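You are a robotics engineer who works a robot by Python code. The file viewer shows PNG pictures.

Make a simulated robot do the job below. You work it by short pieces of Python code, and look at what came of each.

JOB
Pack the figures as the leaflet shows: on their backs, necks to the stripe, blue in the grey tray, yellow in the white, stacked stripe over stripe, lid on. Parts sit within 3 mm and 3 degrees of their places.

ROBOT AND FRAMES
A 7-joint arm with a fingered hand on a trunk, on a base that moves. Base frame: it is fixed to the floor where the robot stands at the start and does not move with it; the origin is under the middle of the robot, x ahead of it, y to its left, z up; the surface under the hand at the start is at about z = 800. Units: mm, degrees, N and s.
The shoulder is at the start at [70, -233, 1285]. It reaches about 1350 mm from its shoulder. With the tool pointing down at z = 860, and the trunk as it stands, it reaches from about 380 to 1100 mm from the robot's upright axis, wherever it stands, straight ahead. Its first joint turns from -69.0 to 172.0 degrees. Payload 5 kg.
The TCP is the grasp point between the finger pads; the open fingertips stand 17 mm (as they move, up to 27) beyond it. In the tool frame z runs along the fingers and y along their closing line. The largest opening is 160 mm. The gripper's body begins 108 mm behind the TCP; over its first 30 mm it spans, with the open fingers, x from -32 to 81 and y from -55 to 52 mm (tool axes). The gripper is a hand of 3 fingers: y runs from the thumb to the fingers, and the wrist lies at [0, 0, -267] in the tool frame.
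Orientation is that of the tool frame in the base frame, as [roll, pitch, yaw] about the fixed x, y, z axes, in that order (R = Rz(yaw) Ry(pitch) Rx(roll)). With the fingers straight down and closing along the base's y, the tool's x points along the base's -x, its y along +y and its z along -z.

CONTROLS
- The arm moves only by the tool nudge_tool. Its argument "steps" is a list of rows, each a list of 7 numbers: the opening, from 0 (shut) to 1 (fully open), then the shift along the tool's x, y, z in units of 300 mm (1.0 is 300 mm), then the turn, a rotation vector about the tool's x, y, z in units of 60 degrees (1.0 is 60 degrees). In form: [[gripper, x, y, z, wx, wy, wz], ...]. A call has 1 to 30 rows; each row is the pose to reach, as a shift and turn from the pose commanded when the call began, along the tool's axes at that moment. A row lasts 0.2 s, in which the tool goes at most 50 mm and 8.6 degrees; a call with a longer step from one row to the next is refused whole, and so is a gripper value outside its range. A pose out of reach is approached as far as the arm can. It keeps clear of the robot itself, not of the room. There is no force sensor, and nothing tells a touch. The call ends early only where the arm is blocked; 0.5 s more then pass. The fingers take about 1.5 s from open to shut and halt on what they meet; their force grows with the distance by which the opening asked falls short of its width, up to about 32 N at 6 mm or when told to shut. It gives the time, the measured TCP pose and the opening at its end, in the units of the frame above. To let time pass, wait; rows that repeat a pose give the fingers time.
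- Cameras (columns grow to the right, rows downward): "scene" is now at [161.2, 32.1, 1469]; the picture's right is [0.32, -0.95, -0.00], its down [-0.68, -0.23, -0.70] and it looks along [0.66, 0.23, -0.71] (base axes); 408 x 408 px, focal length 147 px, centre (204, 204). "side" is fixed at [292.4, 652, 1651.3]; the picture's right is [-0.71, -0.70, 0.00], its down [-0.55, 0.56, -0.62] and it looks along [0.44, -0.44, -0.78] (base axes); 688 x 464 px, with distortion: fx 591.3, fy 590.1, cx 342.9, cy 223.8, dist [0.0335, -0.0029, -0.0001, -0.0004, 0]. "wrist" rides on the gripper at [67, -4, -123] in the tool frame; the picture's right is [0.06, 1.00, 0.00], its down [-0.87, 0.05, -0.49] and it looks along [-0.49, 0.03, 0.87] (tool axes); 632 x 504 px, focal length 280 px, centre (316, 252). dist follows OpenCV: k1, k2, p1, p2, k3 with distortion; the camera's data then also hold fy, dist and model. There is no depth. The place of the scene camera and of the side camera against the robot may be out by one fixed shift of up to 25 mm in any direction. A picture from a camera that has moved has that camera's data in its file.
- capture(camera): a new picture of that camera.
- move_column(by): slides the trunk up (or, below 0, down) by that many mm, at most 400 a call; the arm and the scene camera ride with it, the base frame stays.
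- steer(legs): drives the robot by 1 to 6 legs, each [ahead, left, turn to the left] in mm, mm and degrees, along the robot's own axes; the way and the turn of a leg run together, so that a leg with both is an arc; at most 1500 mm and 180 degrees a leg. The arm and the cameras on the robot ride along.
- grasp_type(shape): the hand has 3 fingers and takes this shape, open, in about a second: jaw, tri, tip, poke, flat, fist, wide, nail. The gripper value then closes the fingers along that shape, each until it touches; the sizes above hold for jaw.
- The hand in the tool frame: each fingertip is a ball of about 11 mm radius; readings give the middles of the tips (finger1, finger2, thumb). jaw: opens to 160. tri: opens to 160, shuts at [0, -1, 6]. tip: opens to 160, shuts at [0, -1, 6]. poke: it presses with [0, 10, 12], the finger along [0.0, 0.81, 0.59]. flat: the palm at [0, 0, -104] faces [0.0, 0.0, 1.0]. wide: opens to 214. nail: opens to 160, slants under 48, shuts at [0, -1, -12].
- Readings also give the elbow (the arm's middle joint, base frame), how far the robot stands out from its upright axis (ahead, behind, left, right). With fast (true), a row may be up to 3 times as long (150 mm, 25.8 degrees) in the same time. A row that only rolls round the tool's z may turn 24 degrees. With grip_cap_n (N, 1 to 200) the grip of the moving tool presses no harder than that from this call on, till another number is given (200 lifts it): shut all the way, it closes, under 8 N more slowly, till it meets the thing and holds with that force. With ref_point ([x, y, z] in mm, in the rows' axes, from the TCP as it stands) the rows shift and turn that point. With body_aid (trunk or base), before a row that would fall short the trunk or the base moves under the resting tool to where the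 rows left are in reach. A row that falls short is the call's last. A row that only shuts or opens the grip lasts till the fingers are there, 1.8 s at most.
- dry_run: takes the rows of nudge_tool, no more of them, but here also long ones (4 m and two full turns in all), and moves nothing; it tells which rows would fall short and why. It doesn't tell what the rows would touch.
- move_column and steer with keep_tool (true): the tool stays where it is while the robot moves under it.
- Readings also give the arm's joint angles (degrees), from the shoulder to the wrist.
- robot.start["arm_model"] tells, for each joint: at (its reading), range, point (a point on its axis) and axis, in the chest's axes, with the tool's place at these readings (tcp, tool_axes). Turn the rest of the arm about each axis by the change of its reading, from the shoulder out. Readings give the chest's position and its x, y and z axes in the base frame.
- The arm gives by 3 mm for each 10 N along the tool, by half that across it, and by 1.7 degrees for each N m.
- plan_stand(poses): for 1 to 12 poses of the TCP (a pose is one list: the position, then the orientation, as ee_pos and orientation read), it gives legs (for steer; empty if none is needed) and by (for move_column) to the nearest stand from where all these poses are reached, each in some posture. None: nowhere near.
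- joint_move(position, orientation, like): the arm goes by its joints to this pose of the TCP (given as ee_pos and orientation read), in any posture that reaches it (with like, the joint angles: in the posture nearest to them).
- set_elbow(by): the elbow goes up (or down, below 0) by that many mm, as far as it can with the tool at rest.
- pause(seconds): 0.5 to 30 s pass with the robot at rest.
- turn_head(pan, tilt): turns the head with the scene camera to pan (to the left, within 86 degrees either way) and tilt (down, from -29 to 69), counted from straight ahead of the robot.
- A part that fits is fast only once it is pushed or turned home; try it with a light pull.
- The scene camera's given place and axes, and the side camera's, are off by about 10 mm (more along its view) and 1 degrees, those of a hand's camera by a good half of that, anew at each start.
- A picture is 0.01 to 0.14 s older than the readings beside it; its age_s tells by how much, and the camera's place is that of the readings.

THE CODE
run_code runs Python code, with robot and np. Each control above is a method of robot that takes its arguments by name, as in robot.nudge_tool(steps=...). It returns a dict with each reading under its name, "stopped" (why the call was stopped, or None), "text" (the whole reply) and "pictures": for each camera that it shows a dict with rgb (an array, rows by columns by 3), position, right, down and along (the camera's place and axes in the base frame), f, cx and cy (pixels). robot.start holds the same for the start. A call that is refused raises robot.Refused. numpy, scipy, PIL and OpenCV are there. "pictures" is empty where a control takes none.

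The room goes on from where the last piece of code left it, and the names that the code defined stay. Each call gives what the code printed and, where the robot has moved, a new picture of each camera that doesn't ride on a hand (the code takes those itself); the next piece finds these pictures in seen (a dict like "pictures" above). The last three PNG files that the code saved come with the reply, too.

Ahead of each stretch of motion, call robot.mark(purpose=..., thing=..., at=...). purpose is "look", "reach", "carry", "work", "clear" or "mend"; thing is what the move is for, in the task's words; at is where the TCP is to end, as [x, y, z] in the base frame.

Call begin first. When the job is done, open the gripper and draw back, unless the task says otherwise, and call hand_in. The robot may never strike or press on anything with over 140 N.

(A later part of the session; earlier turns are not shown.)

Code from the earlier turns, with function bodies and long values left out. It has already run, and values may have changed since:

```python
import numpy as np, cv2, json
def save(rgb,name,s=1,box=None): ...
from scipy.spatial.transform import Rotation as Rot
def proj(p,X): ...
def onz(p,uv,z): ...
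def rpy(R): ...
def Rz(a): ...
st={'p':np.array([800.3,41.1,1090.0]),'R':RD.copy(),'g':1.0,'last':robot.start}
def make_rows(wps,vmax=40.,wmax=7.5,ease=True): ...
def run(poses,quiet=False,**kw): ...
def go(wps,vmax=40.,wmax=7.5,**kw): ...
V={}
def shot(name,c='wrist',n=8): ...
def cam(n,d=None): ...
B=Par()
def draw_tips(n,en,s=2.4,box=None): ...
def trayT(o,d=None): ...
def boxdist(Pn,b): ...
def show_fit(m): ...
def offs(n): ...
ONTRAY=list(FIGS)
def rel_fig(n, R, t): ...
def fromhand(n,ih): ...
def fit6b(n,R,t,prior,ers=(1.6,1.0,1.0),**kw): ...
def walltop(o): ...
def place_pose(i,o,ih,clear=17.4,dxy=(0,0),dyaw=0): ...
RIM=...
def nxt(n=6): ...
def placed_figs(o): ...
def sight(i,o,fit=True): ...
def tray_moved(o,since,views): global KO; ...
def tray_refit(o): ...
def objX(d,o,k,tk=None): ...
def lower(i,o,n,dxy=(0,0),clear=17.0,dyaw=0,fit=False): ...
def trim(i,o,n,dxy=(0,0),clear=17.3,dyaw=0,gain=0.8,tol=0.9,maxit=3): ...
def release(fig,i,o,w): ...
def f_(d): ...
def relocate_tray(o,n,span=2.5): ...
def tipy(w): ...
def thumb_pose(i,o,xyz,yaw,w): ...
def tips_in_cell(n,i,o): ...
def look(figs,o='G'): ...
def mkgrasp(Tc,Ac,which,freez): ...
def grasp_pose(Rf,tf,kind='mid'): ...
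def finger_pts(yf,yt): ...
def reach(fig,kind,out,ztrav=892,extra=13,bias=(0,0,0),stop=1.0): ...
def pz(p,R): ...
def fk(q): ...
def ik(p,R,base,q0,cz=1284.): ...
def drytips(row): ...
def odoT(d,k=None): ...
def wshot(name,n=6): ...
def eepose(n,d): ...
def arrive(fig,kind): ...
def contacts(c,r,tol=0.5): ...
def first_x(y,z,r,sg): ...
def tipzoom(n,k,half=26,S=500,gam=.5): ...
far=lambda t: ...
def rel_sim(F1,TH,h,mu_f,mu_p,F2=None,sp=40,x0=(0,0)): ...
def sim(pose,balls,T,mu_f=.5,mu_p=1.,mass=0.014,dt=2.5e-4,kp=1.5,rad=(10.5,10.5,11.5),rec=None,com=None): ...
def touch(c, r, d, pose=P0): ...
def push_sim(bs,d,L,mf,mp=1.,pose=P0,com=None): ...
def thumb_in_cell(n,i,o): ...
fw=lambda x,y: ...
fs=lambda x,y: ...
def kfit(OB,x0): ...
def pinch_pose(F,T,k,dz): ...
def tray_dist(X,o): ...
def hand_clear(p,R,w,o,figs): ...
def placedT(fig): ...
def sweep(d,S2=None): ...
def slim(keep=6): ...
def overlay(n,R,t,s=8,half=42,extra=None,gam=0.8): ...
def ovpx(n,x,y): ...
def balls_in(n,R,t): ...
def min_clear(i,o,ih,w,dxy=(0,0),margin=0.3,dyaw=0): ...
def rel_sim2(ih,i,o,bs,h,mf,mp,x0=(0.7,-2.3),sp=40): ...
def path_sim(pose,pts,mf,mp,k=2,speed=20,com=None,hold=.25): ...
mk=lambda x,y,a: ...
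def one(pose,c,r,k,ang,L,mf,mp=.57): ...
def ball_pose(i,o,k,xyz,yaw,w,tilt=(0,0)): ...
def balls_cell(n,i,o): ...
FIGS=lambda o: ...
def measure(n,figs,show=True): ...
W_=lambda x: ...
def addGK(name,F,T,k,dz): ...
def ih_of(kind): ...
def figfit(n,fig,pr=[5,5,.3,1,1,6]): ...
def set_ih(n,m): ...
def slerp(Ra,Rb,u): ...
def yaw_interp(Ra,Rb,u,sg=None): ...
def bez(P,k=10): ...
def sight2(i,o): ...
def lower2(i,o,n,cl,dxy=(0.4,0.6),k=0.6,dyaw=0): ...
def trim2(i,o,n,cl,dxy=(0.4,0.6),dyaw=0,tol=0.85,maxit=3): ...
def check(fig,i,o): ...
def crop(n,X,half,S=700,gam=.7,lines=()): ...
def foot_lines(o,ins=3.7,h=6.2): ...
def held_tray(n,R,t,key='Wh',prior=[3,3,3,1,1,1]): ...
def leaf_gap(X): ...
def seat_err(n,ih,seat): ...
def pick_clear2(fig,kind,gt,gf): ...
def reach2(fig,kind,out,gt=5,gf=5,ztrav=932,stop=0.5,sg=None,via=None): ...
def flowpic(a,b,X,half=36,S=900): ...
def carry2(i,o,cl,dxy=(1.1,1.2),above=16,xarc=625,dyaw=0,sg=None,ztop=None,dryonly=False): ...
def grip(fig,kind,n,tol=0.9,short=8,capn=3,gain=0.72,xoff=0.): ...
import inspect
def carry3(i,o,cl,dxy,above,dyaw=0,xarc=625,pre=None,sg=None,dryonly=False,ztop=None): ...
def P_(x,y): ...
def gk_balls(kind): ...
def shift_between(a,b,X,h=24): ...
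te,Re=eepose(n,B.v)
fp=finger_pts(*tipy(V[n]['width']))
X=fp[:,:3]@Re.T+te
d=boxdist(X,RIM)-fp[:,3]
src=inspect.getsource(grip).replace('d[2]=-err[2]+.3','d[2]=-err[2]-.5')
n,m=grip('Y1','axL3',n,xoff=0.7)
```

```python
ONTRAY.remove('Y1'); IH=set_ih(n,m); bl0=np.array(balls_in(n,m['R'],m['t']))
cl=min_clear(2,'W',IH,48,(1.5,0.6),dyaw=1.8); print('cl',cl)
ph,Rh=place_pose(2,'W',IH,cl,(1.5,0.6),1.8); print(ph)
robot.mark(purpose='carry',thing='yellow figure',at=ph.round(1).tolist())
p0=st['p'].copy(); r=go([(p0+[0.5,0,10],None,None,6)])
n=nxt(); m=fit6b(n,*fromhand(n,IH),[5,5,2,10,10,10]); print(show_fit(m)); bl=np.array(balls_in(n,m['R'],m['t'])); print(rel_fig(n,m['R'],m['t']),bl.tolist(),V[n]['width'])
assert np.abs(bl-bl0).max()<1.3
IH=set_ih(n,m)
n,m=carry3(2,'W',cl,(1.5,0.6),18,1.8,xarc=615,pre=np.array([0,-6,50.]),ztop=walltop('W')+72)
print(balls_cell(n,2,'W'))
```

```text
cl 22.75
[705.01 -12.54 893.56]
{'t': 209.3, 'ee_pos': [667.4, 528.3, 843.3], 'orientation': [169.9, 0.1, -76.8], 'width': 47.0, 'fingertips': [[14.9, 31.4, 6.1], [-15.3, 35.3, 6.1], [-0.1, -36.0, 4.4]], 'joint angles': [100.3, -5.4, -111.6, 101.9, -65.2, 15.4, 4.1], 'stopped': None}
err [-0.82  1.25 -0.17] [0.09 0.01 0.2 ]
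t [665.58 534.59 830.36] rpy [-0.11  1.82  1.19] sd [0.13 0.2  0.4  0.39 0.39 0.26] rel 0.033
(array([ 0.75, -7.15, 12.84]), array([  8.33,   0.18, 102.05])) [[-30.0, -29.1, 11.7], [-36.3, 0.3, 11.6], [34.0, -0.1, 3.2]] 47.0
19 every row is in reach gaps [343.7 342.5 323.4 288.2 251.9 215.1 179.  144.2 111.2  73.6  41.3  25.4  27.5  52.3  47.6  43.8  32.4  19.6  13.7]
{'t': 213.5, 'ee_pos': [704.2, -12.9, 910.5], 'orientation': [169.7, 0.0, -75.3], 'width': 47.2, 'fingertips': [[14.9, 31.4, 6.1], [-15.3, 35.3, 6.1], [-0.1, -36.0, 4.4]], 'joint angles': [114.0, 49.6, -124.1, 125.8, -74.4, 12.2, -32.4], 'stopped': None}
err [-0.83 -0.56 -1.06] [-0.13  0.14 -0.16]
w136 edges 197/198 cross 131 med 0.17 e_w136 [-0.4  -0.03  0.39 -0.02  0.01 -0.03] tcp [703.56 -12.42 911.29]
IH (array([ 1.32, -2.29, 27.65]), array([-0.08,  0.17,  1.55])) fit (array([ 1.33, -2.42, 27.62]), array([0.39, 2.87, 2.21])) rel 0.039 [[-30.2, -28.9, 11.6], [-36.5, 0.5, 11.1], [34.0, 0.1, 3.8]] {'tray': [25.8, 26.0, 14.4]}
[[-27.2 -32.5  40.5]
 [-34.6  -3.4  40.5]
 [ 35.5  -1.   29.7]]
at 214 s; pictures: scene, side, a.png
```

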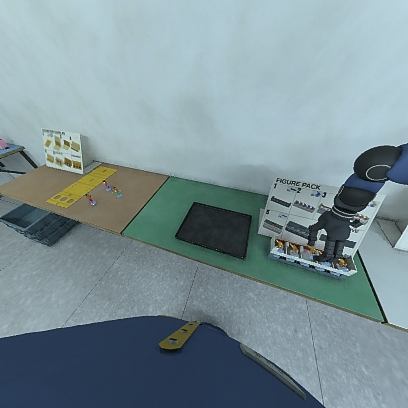

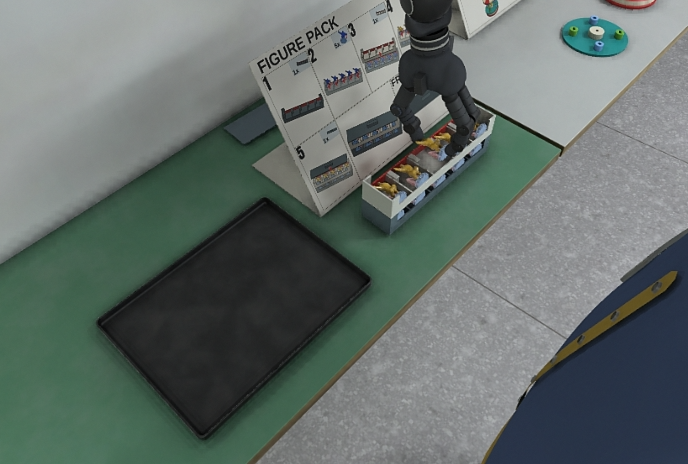

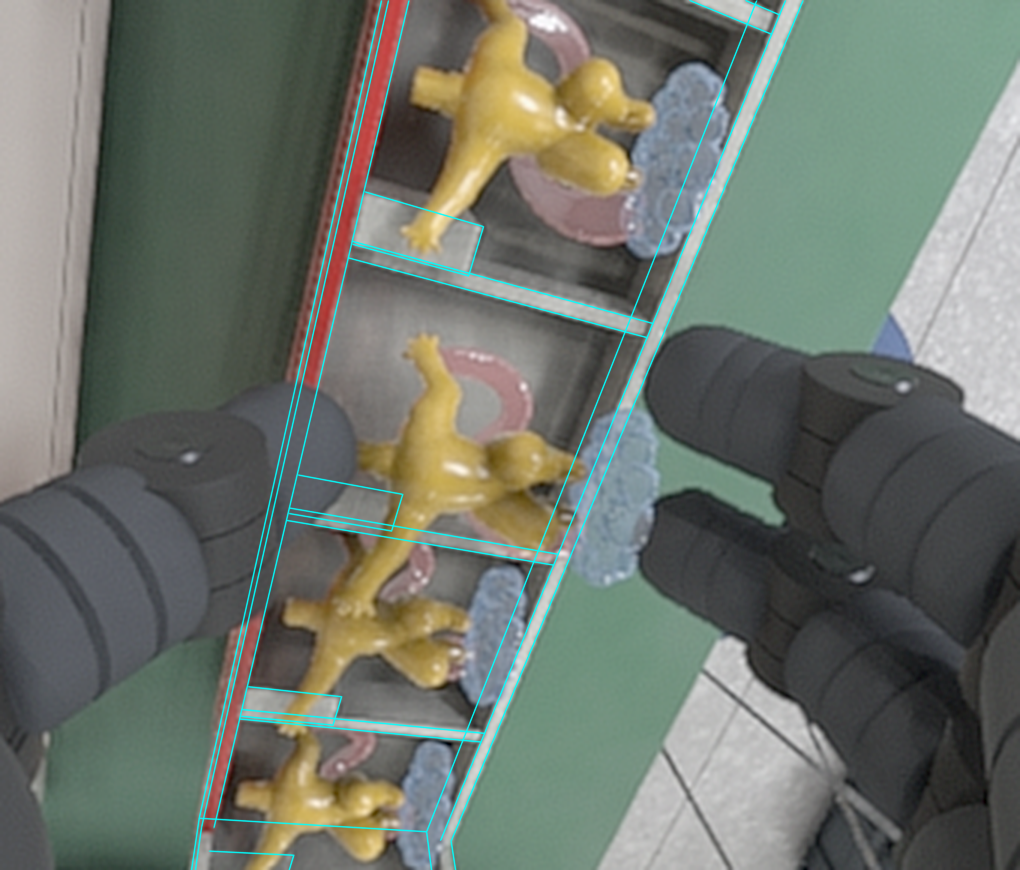

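```python
n,m=lower2(2,'W',n,22.75,(1.4,0.6),0.6,1.8); print(balls_cell(n,2,'W'))
```

```text
{'t': 214.7, 'ee_pos': [707.0, -14.0, 893.3], 'orientation': [170.3, 0.1, -74.9], 'width': 47.2, 'fingertips': [[14.9, 31.4, 6.1], [-15.3, 35.3, 6.1], [-0.1, -36.0, 4.4]], 'joint angles': [112.3, 49.5, -124.4, 125.3, -73.4, 10.2, -33.1], 'stopped': None}
err [ 1.19 -1.71 -0.45] [ 0.03 -0.25 -0.  ]
w137 edges 204/205 cross 139 med 0.19 e_w137 [-0.1   1.03  0.2  -0.01  0.    0.01] tcp [705.62 -12.01 893.71]
IH (array([ 3.44, -1.85, 10.09]), array([ 0.12, -0.36,  2.04])) fit (array([ 3.56, -1.84,  9.92]), array([-0.61,  1.73,  2.4 ])) rel 0.035 [[-30.1, -29.4, 11.4], [-36.5, -0.1, 11.6], [33.9, 0.1, 3.5]] {'tray': [7.9, 7.9, 0.9]}
[[-24.9 -32.3  22.6]
 [-32.6  -3.3  22.6]
 [ 37.5  -0.3  12.4]]
at 215 s; pictures: scene, side, a.png
```

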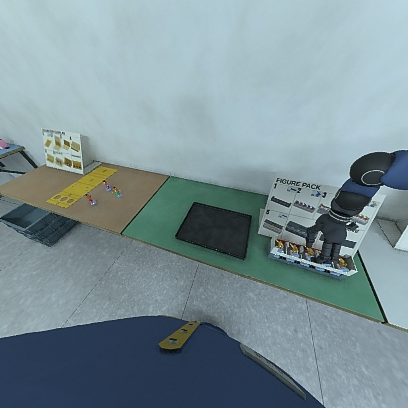

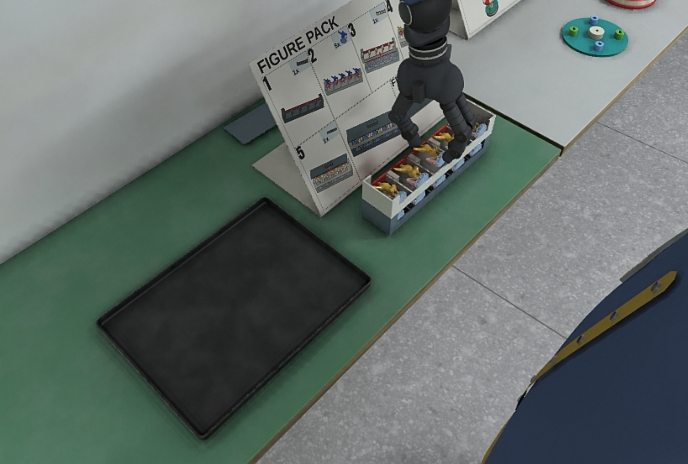

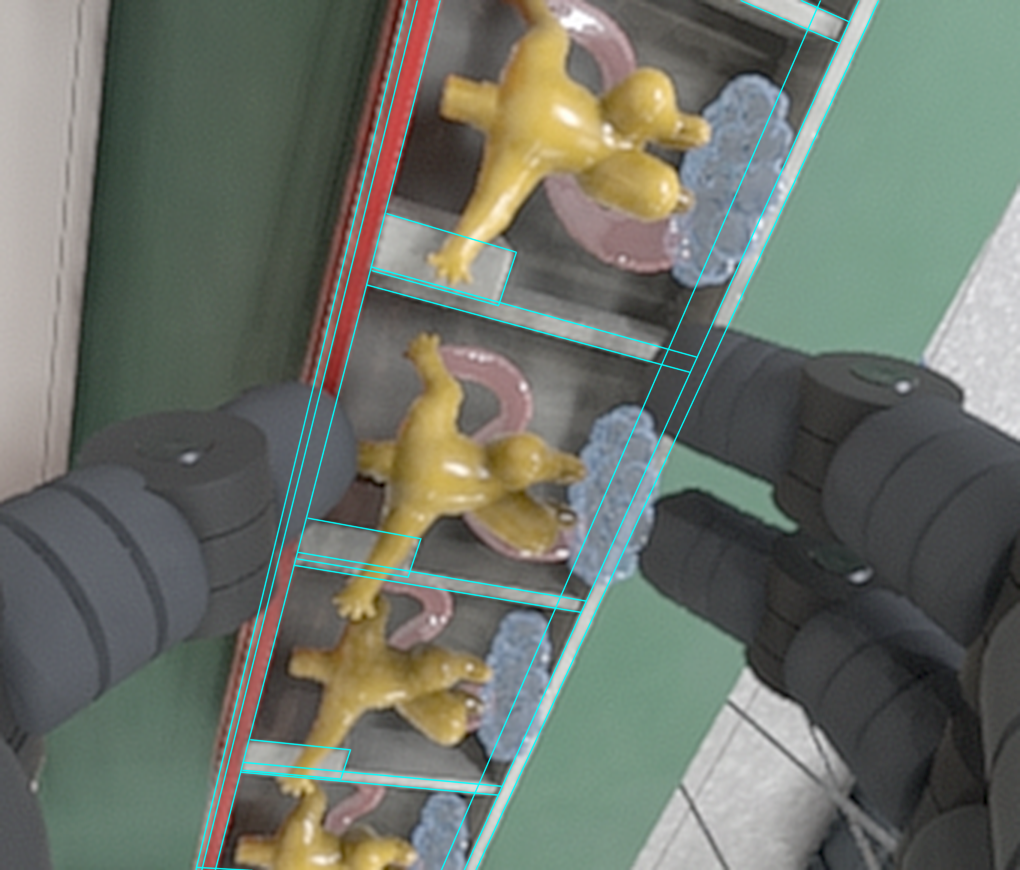

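```python
n,_=release('Y1',2,'W',60)
measure(n,['Y5','Y2','Y4'],show=False)
save(draw_tips(n,n,3,(150,90,510,380)),'a.png')
```

```text
{'t': 215.8, 'ee_pos': [706.9, -14.3, 892.9], 'orientation': [170.3, 0.1, -74.9], 'width': 59.0, 'fingertips': [[14.5, 39.9, 5.9], [-14.7, 40.3, 6.4], [-0.1, -42.0, 5.2]], 'joint angles': [112.3, 49.6, -124.4, 125.4, -73.4, 10.1, -33.1], 'stopped': None}
err [ 1.09 -2.01 -0.85] [ 0.03 -0.25 -0.  ]
w138 edges 214/215 cross 141 med 0.20 e_w138 [-0.1   1.07  0.11 -0.   -0.    0.  ] tcp [705.48 -12.26 893.27]
Y1 LIES [-0.22 -6.19 -0.46] [ 0.17  1.3  -0.69] yaw~-1.4 rel 0.036
hand (array([ 4.73, -9.2 , 22.46]), array([  9.75,  -0.13, 104.82]))
Y5 LIES [ 2.1  -1.43 -0.43] [0.17 0.75 1.  ] yaw~0.6 rel 0.029
Y2 LIES [ 1.57 -4.08 -0.13] [-0.66  1.93  0.64] yaw~-0.4 rel 0.036
Y4 LIES [ 1.74 -1.84 -0.3 ] [-0.81  2.07  0.49] yaw~-0.6 rel 0.030
at 216 s; pictures: scene, side, b.png, a.png
```

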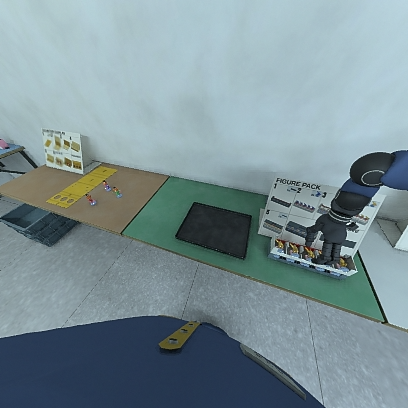

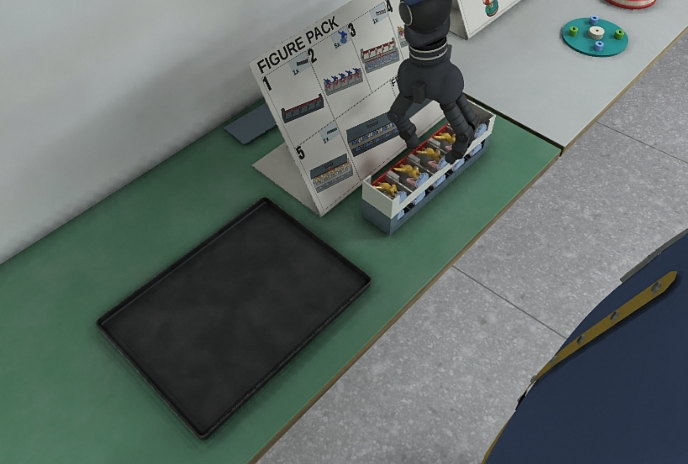

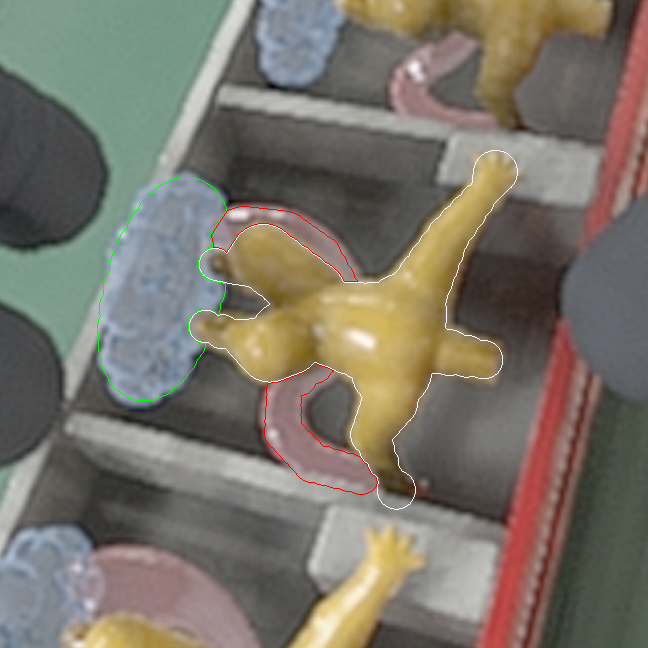

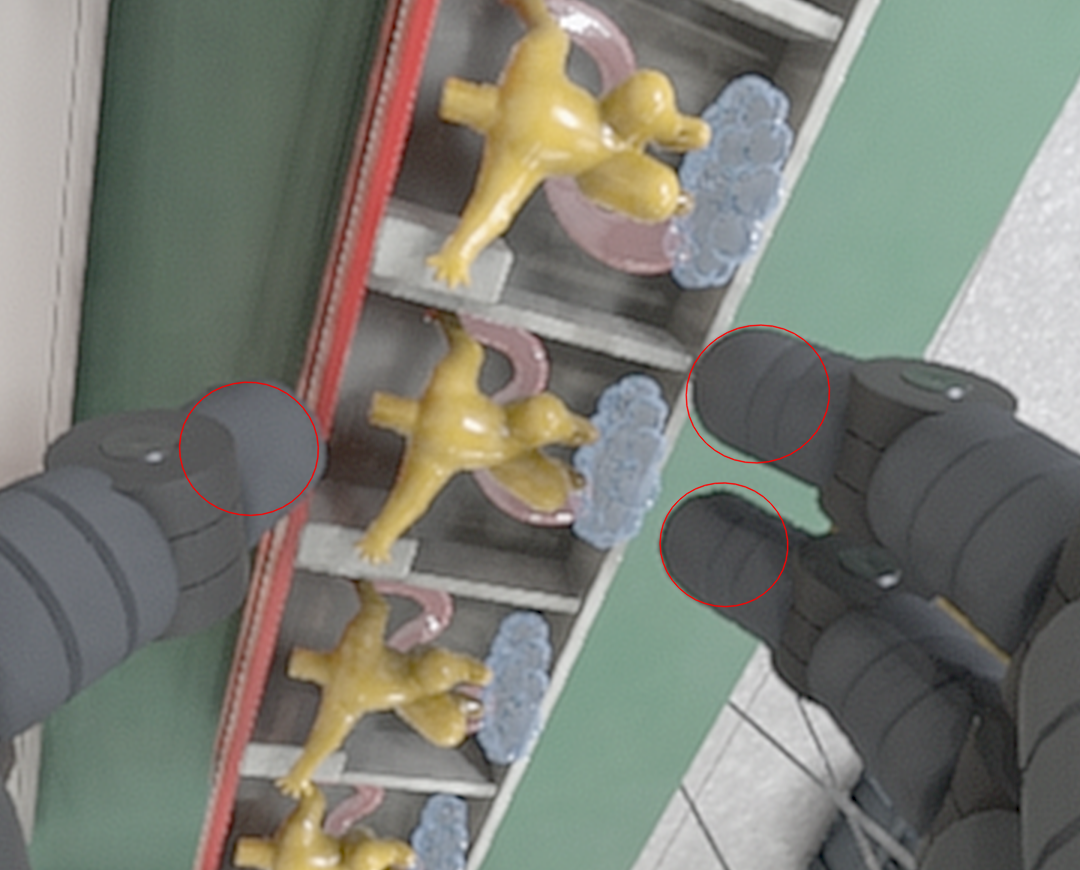

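```python
slim()
pose=mk(-.22,-6.19,-1.3); kn=Rz(-1.3)@[-3.6,-8.3,6.8]+[-.22,-6.19,-.3]; print(kn)
for dx,z,ang,L in ((0,15,90,3.5),(-3,15,80,3.5),(-5,15,70,3.8),(-3,15,70,3.8),(-3,13,75,3.8),(-3,17,75,3.8),(-7,15,70,3.8),(0,15,70,3.8)):
    c=[kn[0]+dx,kn[1]-13,z]; res=[one(pose,c,11.5,2,ang,L,mf) for mf in (.3,.6)]
    print(np.round(c,1),ang,L,res[0][0],[ (r[1].tolist(),r[2]) for r in res])
```

```text
[ -4.01 -14.41   6.5 ]
[ -4.  -27.4  15. ] 90 3.5 [ -4.  -27.7  15. ] [([-1.1, -2.6, 0.1, 3.4], np.float64(0.18)), ([-0.0, -6.1, 0.1, -0.3], np.float64(1.2))]
[ -7.  -27.4  15. ] 80 3.5 [ -7.  -27.3  15. ] [([-0.3, -3.4, 0.1, 5.4], np.float64(0.15)), ([0.3, -6.4, 0.1, 4.5], np.float64(1.46))]
[ -9.  -27.4  15. ] 70 3.8 [ -8.8 -26.8  15. ] [([-0.3, -2.4, 0.1, 7.7], np.float64(0.12)), ([0.8, -6.2, 0.1, 4.1], np.float64(1.73))]
[ -7.  -27.4  15. ] 70 3.8 [ -7.  -27.3  15. ] [([-0.3, -2.5, 0.1, 7.5], np.float64(0.12)), ([0.7, -5.9, 0.1, 7.2], np.float64(1.46))]
[ -7.  -27.4  13. ] 75 3.8 [ -7.3 -28.4  13. ] [([0.1, -4.8, 0.1, 2.8], np.float64(0.12)), ([-0.5, -1.2, -16.4, 0.3], np.float64(0.28))]
[ -7.  -27.4  17. ] 75 3.8 [ -6.6 -25.9  17. ] [([-0.7, -2.1, 0.1, 6.6], np.float64(0.15)), ([0.0, -6.3, 0.1, 2.4], np.float64(2.07))]
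[-11.  -27.4  15. ] 70 3.8 [-10.5 -26.   15. ] [([-0.2, -2.5, 0.1, 7.2], np.float64(0.12)), ([0.0, -1.6, -15.1, 5.1], np.float64(1.61))]
[ -4.  -27.4  15. ] 70 3.8 [ -4.1 -27.7  15. ] [([-0.6, -2.2, 0.1, 7.2], np.float64(0.12)), ([0.2, -5.9, 0.1, 3.5], np.float64(1.16))]
at 216 s; pictures: none, as the robot has not moved
```

```python
for c,ang,L in (([-30,-26,16.5],50,4.2),([-30,-26,16.5],58,4.2),([-28,-27,16.5],55,4.2),([-30,-26,16.5],42,4.2)):
    res=[one(pose,c,10.5,0,ang,L,mf) for mf in (.3,.6)]
    print(c,ang,L,res[0][0],[ (r[1].tolist(),r[2]) for r in res])
print(balls_cell(n,2,'W'))
FG={f:placedT(f) for f in ('Y1','Y5','Y2')}
for yaw,tilt in ((105,(10,6)),(110,(10,6)),(108,(6,6))):
  for c in ([-33.5,-31.5,17],[-29.8,-25.7,16.8],[-27.5,-22.5,16.8]):
    p,R=ball_pose(2,'W',0,c,yaw,59,tilt); print(yaw,tilt,rpy(R).round(0),c,hand_clear(p,R,59,'W',FG))
```

```text
[-30, -26, 16.5] 50 4.2 [-28.9 -24.7  16.5] [([2.8, -3.8, 0.1, -3.0], np.float64(0.1)), ([2.5, -4.1, 0.1, -2.0], np.float64(0.54))]
[-30, -26, 16.5] 58 4.2 [-29.1 -24.6  16.5] [([2.6, -4.0, 0.1, -4.2], np.float64(0.1)), ([2.0, -4.7, 0.1, -2.6], np.float64(0.98))]
[-28, -27, 16.5] 55 4.2 [-26.8 -25.3  16.5] [([2.6, -3.8, 0.1, -3.7], np.float64(0.1)), ([2.1, -5.0, 0.1, -4.5], np.float64(0.63))]
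[-30, -26, 16.5] 42 4.2 [-28.6 -24.8  16.5] [([3.0, -3.6, 0.1, -1.9], np.float64(0.1)), ([2.8, -3.9, 0.1, -1.4], np.float64(0.32))]
[[-30.7 -34.1  23.1]
 [-38.3  -5.1  23.2]
 [ 43.    1.   11. ]]
105 (10, 6) [177.  11. -75.] [-33.5, -31.5, 17] {'tray': [1.7, 10.9, 6.4], 'Y1': [6.3, 5.9, 10.3], 'Y5': [8.9, 37.2, 31.0], 'Y2': [60.4, 37.5, 35.7]}
105 (10, 6) [177.  11. -75.] [-29.8, -25.7, 16.8] {'tray': [1.2, 8.5, 7.9], 'Y1': [0.8, 3.9, 11.7], 'Y5': [11.9, 41.1, 37.8], 'Y2': [54.3, 31.3, 34.0]}
105 (10, 6) [177.  11. -75.] [-27.5, -22.5, 16.8] {'tray': [1.7, 7.5, 9.2], 'Y1': [-1.9, 3.2, 13.5], 'Y5': [14.1, 43.5, 41.7], 'Y2': [51.0, 27.9, 33.8]}
110 (10, 6) [178.  11. -70.] [-33.5, -31.5, 17] {'tray': [1.5, 12.5, 6.9], 'Y1': [6.3, 7.9, 5.4], 'Y5': [8.9, 37.5, 35.6], 'Y2': [60.4, 39.2, 31.1]}
110 (10, 6) [178.  11. -70.] [-29.8, -25.7, 16.8] {'tray': [1.2, 9.7, 7.2], 'Y1': [0.8, 5.5, 8.2], 'Y5': [11.9, 41.2, 42.3], 'Y2': [54.3, 32.8, 29.2]}
110 (10, 6) [178.  11. -70.] [-27.5, -22.5, 16.8] {'tray': [1.9, 8.4, 8.4], 'Y1': [-1.9, 4.6, 10.7], 'Y5': [14.1, 43.4, 46.1], 'Y2': [51.0, 29.3, 28.6]}
108 (6, 6) [176.   8. -72.] [-33.5, -31.5, 17] {'tray': [1.8, 10.9, 3.9], 'Y1': [6.3, 6.1, 6.5], 'Y5': [8.9, 37.0, 33.7], 'Y2': [60.4, 37.6, 31.0]}
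108 (6, 6) [176.   8. -72.] [-29.8, -25.7, 16.8] {'tray': [1.4, 7.9, 5.2], 'Y1': [0.8, 3.8, 8.8], 'Y5': [11.9, 40.8, 40.4], 'Y2': [54.3, 31.2, 29.5]}
108 (6, 6) [176.   8. -72.] [-27.5, -22.5, 16.8] {'tray': [1.6, 6.5, 6.5], 'Y1': [-1.9, 2.9, 11.1], 'Y5': [14.1, 43.1, 44.3], 'Y2': [51.0, 27.6, 29.4]}
at 216 s; pictures: none, as the robot has not moved
```

```python
pA,RA=ball_pose(2,'W',0,[-34.0,-29.8,17.3],105.5,59,(10,6)); dp,dR=offs(n); p0=st['p'].copy()
wps=[((p0+pA+dp*.6)/2+[-1,0,2.5],slerp(st['R'],dR@RA,.6) if False else Rot.from_rotvec(Rot.from_matrix(dR@RA@st['R'].T).as_rotvec()*.6).as_matrix()@st['R'],None,6),(pA+dp*.6,dR@RA,None,5)]
ps=make_rows(wps,40,5); hc=[hand_clear(q-dp*.6,R,g*160,'W',FG) for q,R,g in ps]
for h in hc: print(h)
assert min(min(h['tray']) for h in hc)>1.2 and min(min(h['Y1']+h['Y5']) for h in hc)>2
robot.mark(purpose='mend',thing='yellow figure',at=(pA+[5,5,0]).round(1).tolist())
run(ps)
n=look(['Y1'],'W'); print(balls_cell(n,2,'W'),hand_clear(*eepose(n,B.v),V[n]['width'],'W',{'Y1':placedT('Y1')}))
save(draw_tips(n,n,3,(150,90,510,380)),'a.png')
```

```text
{'tray': [8.5, 12.1, 3.4], 'Y1': [11.1, 5.5, 10.4], 'Y5': [10.3, 35.8, 30.0], 'Y2': [63.8, 39.0, 35.7]}
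{'tray': [7.5, 13.6, 5.7], 'Y1': [10.3, 7.5, 10.8], 'Y5': [11.2, 37.7, 31.0], 'Y2': [62.7, 39.1, 35.6]}
{'tray': [4.4, 12.9, 6.5], 'Y1': [7.6, 7.6, 9.6], 'Y5': [10.9, 38.7, 32.4], 'Y2': [60.5, 37.8, 34.7]}
{'tray': [2.7, 12.2, 6.5], 'Y1': [5.9, 7.3, 9.0], 'Y5': [10.7, 39.1, 33.1], 'Y2': [59.1, 36.9, 34.1]}
{'t': 217.0, 'ee_pos': [702.3, -9.3, 894.6], 'orientation': [176.6, 11.3, -74.6], 'width': 59.0, 'fingertips': [[14.5, 39.9, 5.9], [-14.7, 40.3, 6.4], [-0.1, -42.0, 5.2]], 'joint angles': [111.8, 59.4, -123.1, 126.9, -65.9, 10.1, -40.1], 'stopped': None}
err [ 0.04 -0.43 -0.63] [ 0.04  0.06 -0.03]
w139 edges 191/191 cross 121 med 0.44 e_w139 [-0.31  1.2   0.29  0.02 -0.   -0.01] tcp [702.06  -8.84 894.38]
Y1 LIES [-0.29 -6.21 -0.32] [ 0.31  1.65 -0.2 ] yaw~-1.1 rel 0.032
tips [[-33.9, -29.3, 17.3], [-41.8, -1.7, 22.5], [41.1, 6.7, 16.0]]
[[-34.  -29.8  16.9]
 [-41.7  -1.4  22.8]
 [ 40.2   6.2  16.7]] {'tray': [1.9, 11.5, 5.8], 'Y1': [5.1, 6.5, 8.7]}
at 217 s; pictures: scene, side, b.png, a.png
```

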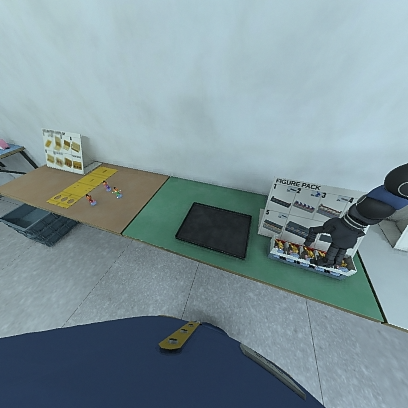

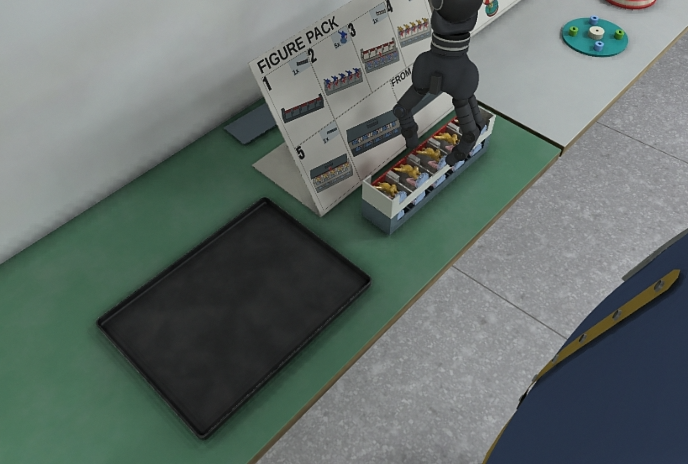

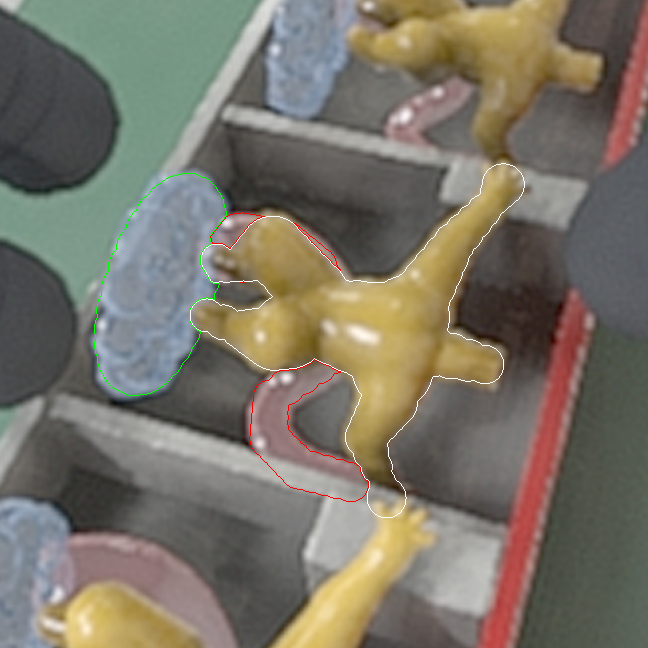

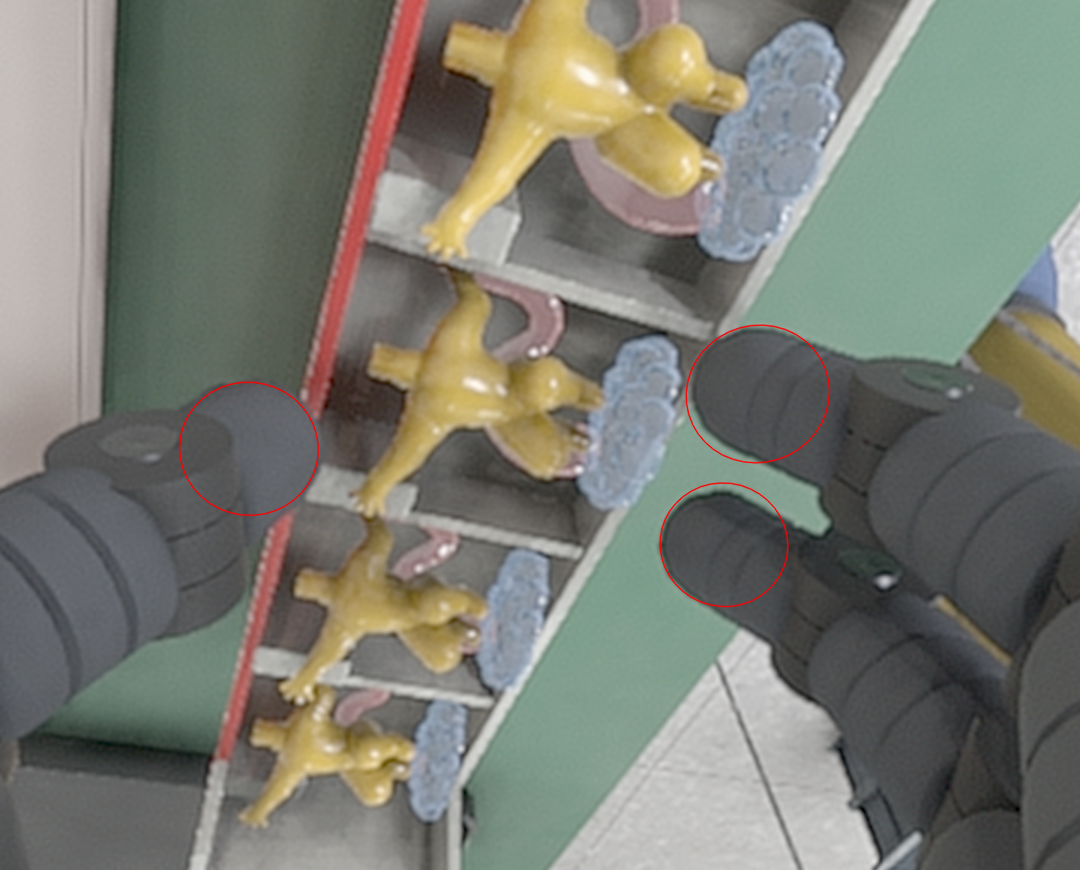

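```python
b0=balls_cell(n,2,'W')[0]; ang=47; d=np.array([np.cos(np.radians(ang)),np.sin(np.radians(ang)),0]); s=touch(b0,10.5,d,mk(-.25,-6.2,-1.2)); print(s,np.linalg.norm(s-b0))
L=np.linalg.norm(s-b0)+2.3; Rt,tt=trayT('W'); p0=st['p'].copy()
r=go([(p0+Rt@d*L+[0,0,.3],None,None,3.5)])
n=look(['Y1'],'W'); print(balls_cell(n,2,'W'),hand_clear(*eepose(n,B.v),V[n]['width'],'W',{'Y1':placedT('Y1')}))
```

```text
[-28.83 -24.26  16.9 ] 7.57999999999952
{'t': 218.1, 'ee_pos': [709.0, -3.2, 894.2], 'orientation': [176.6, 11.3, -74.6], 'width': 59.0, 'fingertips': [[14.5, 39.9, 5.9], [-14.7, 40.3, 6.4], [-0.1, -42.0, 5.2]], 'joint angles': [111.4, 58.4, -122.7, 126.3, -65.6, 10.2, -39.7], 'stopped': None}
err [ 0.04 -1.59 -1.33] [ 0.04  0.06 -0.03]
w140 edges 190/195 cross 122 med 0.26 e_w140 [ 0.57  0.7   0.34  0.02 -0.   -0.01] tcp [708.86  -2.36 894.83]
Y1 LIES [ 0.01 -6.16 -0.14] [ 0.06  1.53 -0.51] yaw~-1.4 rel 0.040
tips [[-27.1, -22.8, 17.7], [-35.0, 4.8, 23.0], [47.9, 13.1, 16.5]]
[[-27.2 -23.3  17.3]
 [-34.9   5.1  23.2]
 [ 47.   12.6  17.2]] {'tray': [1.9, 8.0, 9.5], 'Y1': [-1.0, 3.5, 13.4]}
at 218 s; pictures: scene, side, b.png
```

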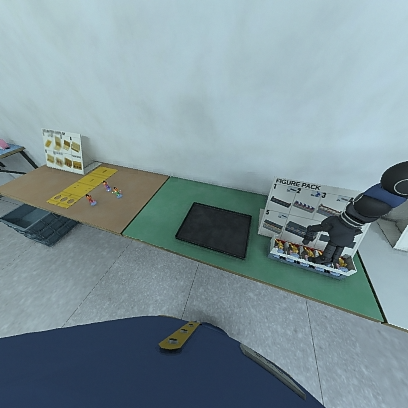

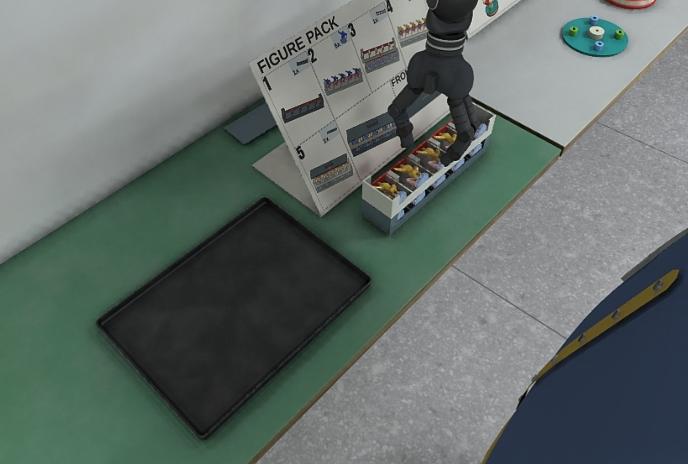

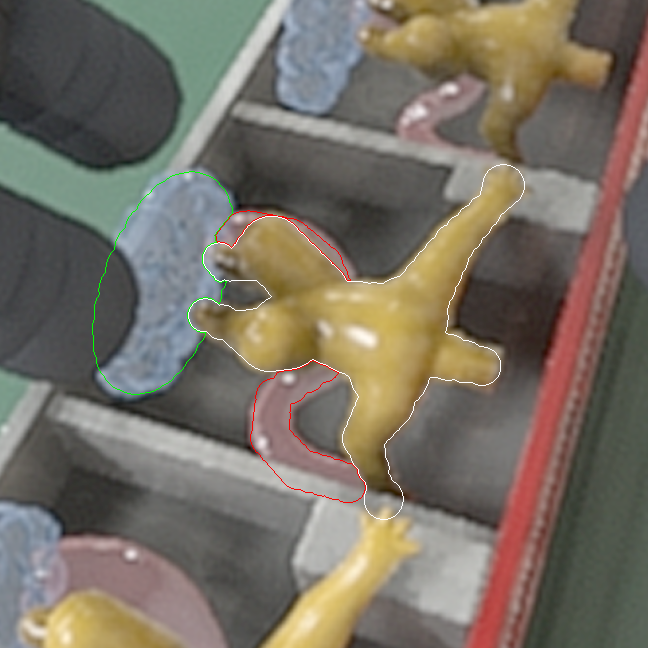

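```python
b0=balls_cell(n,2,'W')[0]; p0=st['p'].copy()
r=run([(p0+[-1.6,-.2,0],st['R'].copy(),st['g']),(p0+[-3.0,0.7,-.4],st['R'].copy(),st['g'])])
n=look(['Y1'],'W'); print(balls_cell(n,2,'W'),hand_clear(*eepose(n,B.v),V[n]['width'],'W',{'Y1':placedT('Y1')}))
save(draw_tips(n,n,5,(280,150,480,310)),'a.png')
```

```text
{'t': 218.7, 'ee_pos': [706.2, -1.2, 894.0], 'orientation': [176.7, 11.5, -74.6], 'width': 59.1, 'fingertips': [[14.5, 39.9, 5.9], [-14.7, 40.3, 6.4], [-0.1, -42.0, 5.2]], 'joint angles': [111.3, 58.5, -122.6, 126.7, -65.6, 10.0, -39.4], 'stopped': None}
err [ 0.24 -0.29 -1.13] [ 0.26  0.02 -0.05]
w141 edges 190/192 cross 124 med 0.19 e_w141 [ 0.47  0.63  0.03 -0.01  0.   -0.01] tcp [705.9   -0.99 894.48]
Y1 LIES [-1.31 -5.86  0.16] [-0.04 -1.94 -4.99] yaw~-3.9 rel 0.037
tips [[-30.1, -21.4, 17.3], [-38.0, 6.2, 22.6], [45.0, 14.5, 16.2]]
[[-30.2 -21.9  16.9]
 [-37.9   6.5  22.9]
 [ 44.1  14.   16.8]] {'tray': [1.3, 9.0, 7.6], 'Y1': [-0.9, 4.5, 10.7]}
at 219 s; pictures: scene, side, b.png, a.png
```

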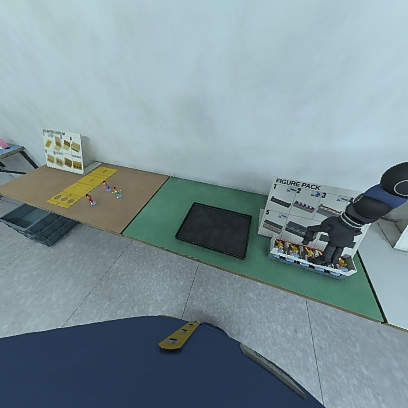

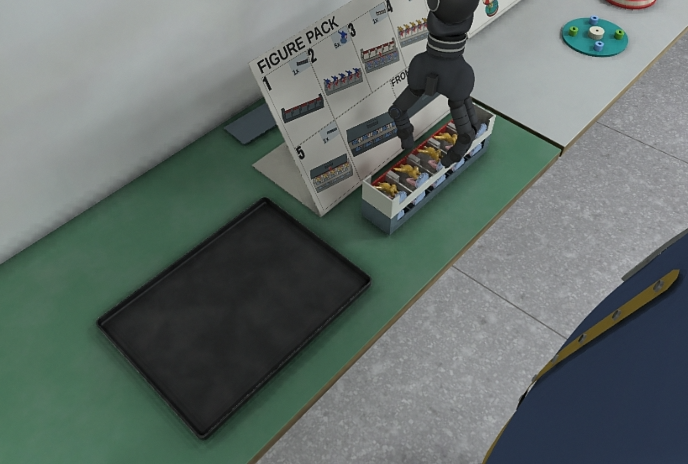

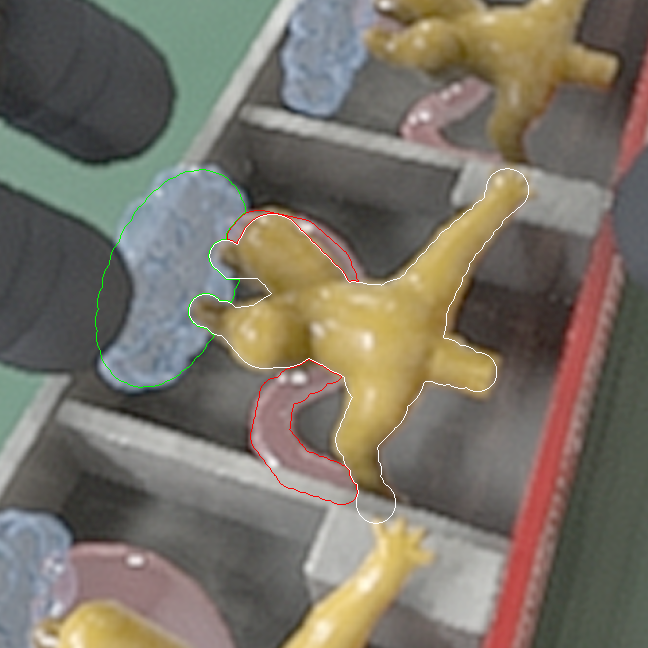

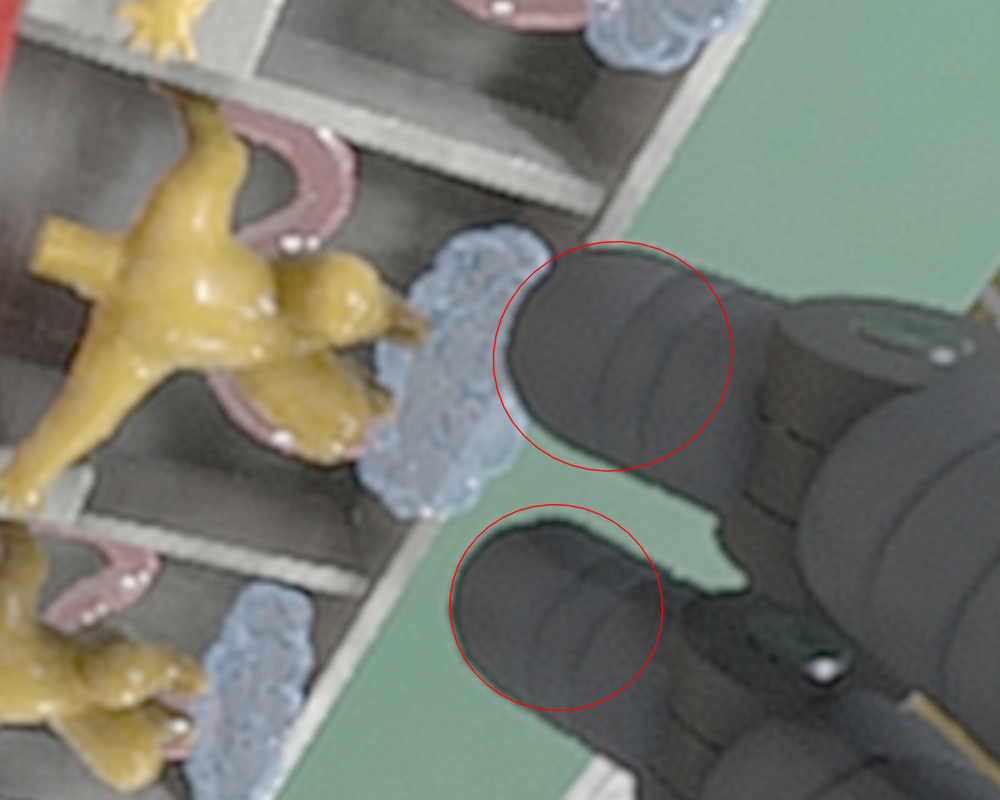

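```python
b0=balls_cell(n,2,'W')[0]; p0=st['p'].copy(); te,Re=eepose(n,B.v); FG['Y1']=(trayT('W')[0]@Rz(-1.5),placedT('Y1')[1]+[1,0,0])
for c in ([-31.5,-25.5,18.3],[-36.5,-27,16.5],[-38,-26.5,13.5],[-35,-23.4,13.3],[-33,-21.5,13.3],[-31.5,-20.3,13.3]):
    print(c,hand_clear(te+Rt@(np.array(c)-b0),Re,59,'W',FG))
```

```text
[-31.5, -25.5, 18.3] {'tray': [2.7, 10.8, 8.2], 'Y1': [2.5, 6.1, 10.1], 'Y5': [13.3, 42.3, 37.8], 'Y2': [54.6, 32.5, 33.4]}
[-36.5, -27, 16.5] {'tray': [3.5, 13.2, 4.9], 'Y1': [4.7, 8.6, 5.4], 'Y5': [13.3, 42.0, 34.3], 'Y2': [56.4, 34.9, 30.5]}
[-38, -26.5, 13.5] {'tray': [3.2, 11.7, 1.7], 'Y1': [3.9, 8.5, 3.4], 'Y5': [13.2, 42.1, 34.1], 'Y2': [55.7, 34.1, 27.7]}
[-35, -23.4, 13.3] {'tray': [1.5, 10.2, 2.3], 'Y1': [-0.0, 6.3, 5.5], 'Y5': [14.2, 43.6, 38.0], 'Y2': [52.1, 30.1, 27.2]}
[-33, -21.5, 13.3] {'tray': [-0.5, 8.5, 3.1], 'Y1': [-2.3, 5.2, 7.3], 'Y5': [15.0, 44.6, 40.5], 'Y2': [49.9, 27.7, 27.3]}
[-31.5, -20.3, 13.3] {'tray': [-1.2, 7.3, 3.9], 'Y1': [-3.8, 4.4, 8.8], 'Y5': [15.6, 45.3, 42.2], 'Y2': [48.5, 26.1, 27.6]}
at 219 s; pictures: none, as the robot has not moved
```

```python
for w,tilt in ((80,(10,6)),(80,(10,10)),(90,(10,6))):
    for c in ([-38,-26.5,13.8],[-35,-23.4,13.6],[-33,-21.5,13.6],[-31.5,-20.3,13.6]):
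        p,R=ball_pose(2,'W',0,c,105.5,w,tilt); fp=finger_pts(*tipy(w)); print(w,tilt,c,hand_clear(p,R,w,'W',{'Y1':FG['Y1']}),round(leaf_gap(fp[:,:3]@R.T+p)-13))
pose=mk(-.3,-6.1,-2.)
for c,ang,L in (([-35,-23.4,13.6],45,4.),([-35,-23.4,13.6],35,4.),([-34,-24.5,13.6],45,4.),([-36,-22,13.6],45,4.)):
    res=[one(pose,c,10.5,0,ang,L,mf,mp) for mf,mp in ((.3,.57),(.6,.57),(.6,1.),(.9,1.))]
    print(c,ang,L,res[0][0],[ (r[1].tolist(),r[2]) for r in res])
```

```text
80 (10, 6) [-38, -26.5, 13.8] {'tray': [3.5, 11.9, 13.6], 'Y1': [4.0, 8.7, 22.4]} 39
80 (10, 6) [-35, -23.4, 13.6] {'tray': [2.8, 10.4, 16.2], 'Y1': [0.1, 6.5, 25.5]} 36
80 (10, 6) [-33, -21.5, 13.6] {'tray': [1.1, 9.7, 18.0], 'Y1': [-2.1, 5.3, 27.6]} 34
80 (10, 6) [-31.5, -20.3, 13.6] {'tray': [-0.4, 8.9, 19.4], 'Y1': [-3.6, 4.6, 29.3]} 33
80 (10, 10) [-38, -26.5, 13.8] {'tray': [3.5, 12.2, 10.5], 'Y1': [4.0, 8.7, 22.3]} 36
80 (10, 10) [-35, -23.4, 13.6] {'tray': [2.8, 10.8, 13.4], 'Y1': [0.1, 6.5, 25.4]} 34
80 (10, 10) [-33, -21.5, 13.6] {'tray': [2.0, 10.1, 15.3], 'Y1': [-2.1, 5.4, 27.6]} 32
80 (10, 10) [-31.5, -20.3, 13.6] {'tray': [0.5, 9.7, 16.8], 'Y1': [-3.6, 4.7, 29.2]} 31
90 (10, 6) [-38, -26.5, 13.8] {'tray': [3.5, 11.9, 22.1], 'Y1': [4.0, 8.7, 32.0]} 30
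90 (10, 6) [-35, -23.4, 13.6] {'tray': [2.8, 10.4, 24.8], 'Y1': [0.1, 6.5, 35.3]} 27
90 (10, 6) [-33, -21.5, 13.6] {'tray': [1.9, 9.7, 26.7], 'Y1': [-2.1, 5.3, 37.5]} 25
90 (10, 6) [-31.5, -20.3, 13.6] {'tray': [0.4, 9.3, 28.2], 'Y1': [-3.6, 4.6, 39.1]} 24
[-35, -23.4, 13.6] 45 4.0 [-34.6 -23.   13.6] [([2.8, -3.9, 0.1, -3.4], np.float64(0.11)), ([2.6, -4.0, 0.1, -2.7], np.float64(0.3)), ([2.6, -4.1, 0.1, -2.8], np.float64(0.3)), ([1.9, -4.9, 0.1, -1.4], np.float64(1.49))]
[-35, -23.4, 13.6] 35 4.0 [-34.5 -23.1  13.6] [([3.0, -3.8, 0.1, -2.0], np.float64(0.11)), ([2.9, -4.0, 0.1, -1.8], np.float64(0.24)), ([2.9, -4.0, 0.1, -1.7], np.float64(0.24)), ([2.3, -4.6, 0.1, -0.7], np.float64(0.94))]
[-34, -24.5, 13.6] 45 4.0 [-33.6 -24.1  13.6] [([2.8, -3.9, 0.1, -3.3], np.float64(0.11)), ([2.6, -4.0, 0.1, -2.7], np.float64(0.29)), ([2.6, -4.0, 0.1, -2.7], np.float64(0.29)), ([1.9, -4.8, 0.1, -1.5], np.float64(1.39))]
[-36, -22, 13.6] 45 4.0 [-35.6 -21.6  13.6] [([2.9, -4.0, 0.1, -3.6], np.float64(0.11)), ([2.6, -4.1, 0.1, -2.8], np.float64(0.31)), ([2.6, -4.1, 0.1, -2.8], np.float64(0.31)), ([1.9, -4.9, 0.1, -1.3], np.float64(1.52))]
at 219 s; pictures: none, as the robot has not moved
```

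```python
dp,dR=offs(n); p0=st['p'].copy(); R0=st['R'].copy()
pA,RA=ball_pose(2,'W',0,[-37.8,-26.6,14.0],105.5,80,(10,9))
p1=p0+Rt@(np.array([-31.0,-25.5,18.8])-b0)
ps=[(p1,R0,59/160),(p1+[0,-.5,0],R0,70/160),((p1+pA+dp*.6)/2+[-1,0,1],Rot.from_rotvec(Rot.from_matrix(dR@RA@R0.T).as_rotvec()*.6).as_matrix()@R0,80/160),(pA+dp*.6+[-1.2,-.5,1.],dR@RA,80/160),(pA+dp*.6,dR@RA,80/160)]
for q,R,g in ps: print(hand_clear(q-dp*.6,R,g*160,'W',FG))
run(ps)
n=look(['Y1'],'W'); print(balls_cell(n,2,'W'),hand_clear(*eepose(n,B.v),V[n]['width'],'W',{'Y1':placedT('Y1')}))
save(draw_tips(n,n,3,(150,90,510,380)),'a.png')
```

```text
{'tray': [3.5, 11.2, 9.1], 'Y1': [2.9, 6.3, 10.8], 'Y5': [13.6, 42.4, 38.2], 'Y2': [54.8, 32.6, 34.1]}
{'tray': [5.8, 15.4, 11.6], 'Y1': [6.6, 9.9, 15.6], 'Y5': [14.3, 42.5, 41.4], 'Y2': [57.6, 36.4, 36.5]}
{'tray': [8.3, 17.0, 12.1], 'Y1': [8.3, 12.6, 19.8], 'Y5': [15.9, 43.8, 46.3], 'Y2': [58.2, 37.7, 36.1]}
{'tray': [5.0, 13.7, 10.7], 'Y1': [5.6, 10.0, 21.1], 'Y5': [13.9, 42.5, 47.5], 'Y2': [56.8, 35.6, 34.6]}
{'tray': [3.7, 12.2, 11.5], 'Y1': [4.1, 8.5, 22.4], 'Y5': [13.2, 42.1, 48.7], 'Y2': [55.9, 34.3, 34.9]}
{'t': 220.2, 'ee_pos': [706.5, -3.3, 887.2], 'orientation': [173.9, 11.9, -75.1], 'width': 79.4, 'fingertips': [[14.6, 50.6, 6.3], [-14.0, 50.3, 5.8], [-0.6, -51.9, 5.1]], 'joint angles': [111.1, 57.2, -123.7, 124.8, -65.6, 12.3, -39.9], 'stopped': None}
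err [-2.   -0.78 -1.9 ] [ 0.1  -0.   -0.27]
w142 edges 192/195 cross 123 med 0.33 e_w142 [ 0.12  0.99 -0.04 -0.01 -0.    0.01] tcp [707.24  -2.67 887.41]
Y1 LIES [ 0.23 -6.58 -0.29] [ 0.2   1.31 -4.81] yaw~-5.5 rel 0.038
tips [[-39.2, -26.1, 12.6], [-45.9, 0.9, 19.0], [55.3, 16.0, 6.5]]
[[-38.8 -26.4  12.6]
 [-46.3   2.   18.8]
 [ 54.8  15.1   6.9]] {'tray': [2.6, 11.4, 9.7], 'Y1': [4.6, 9.5, 19.2]}
at 220 s; pictures: scene, side, b.png, a.png
```

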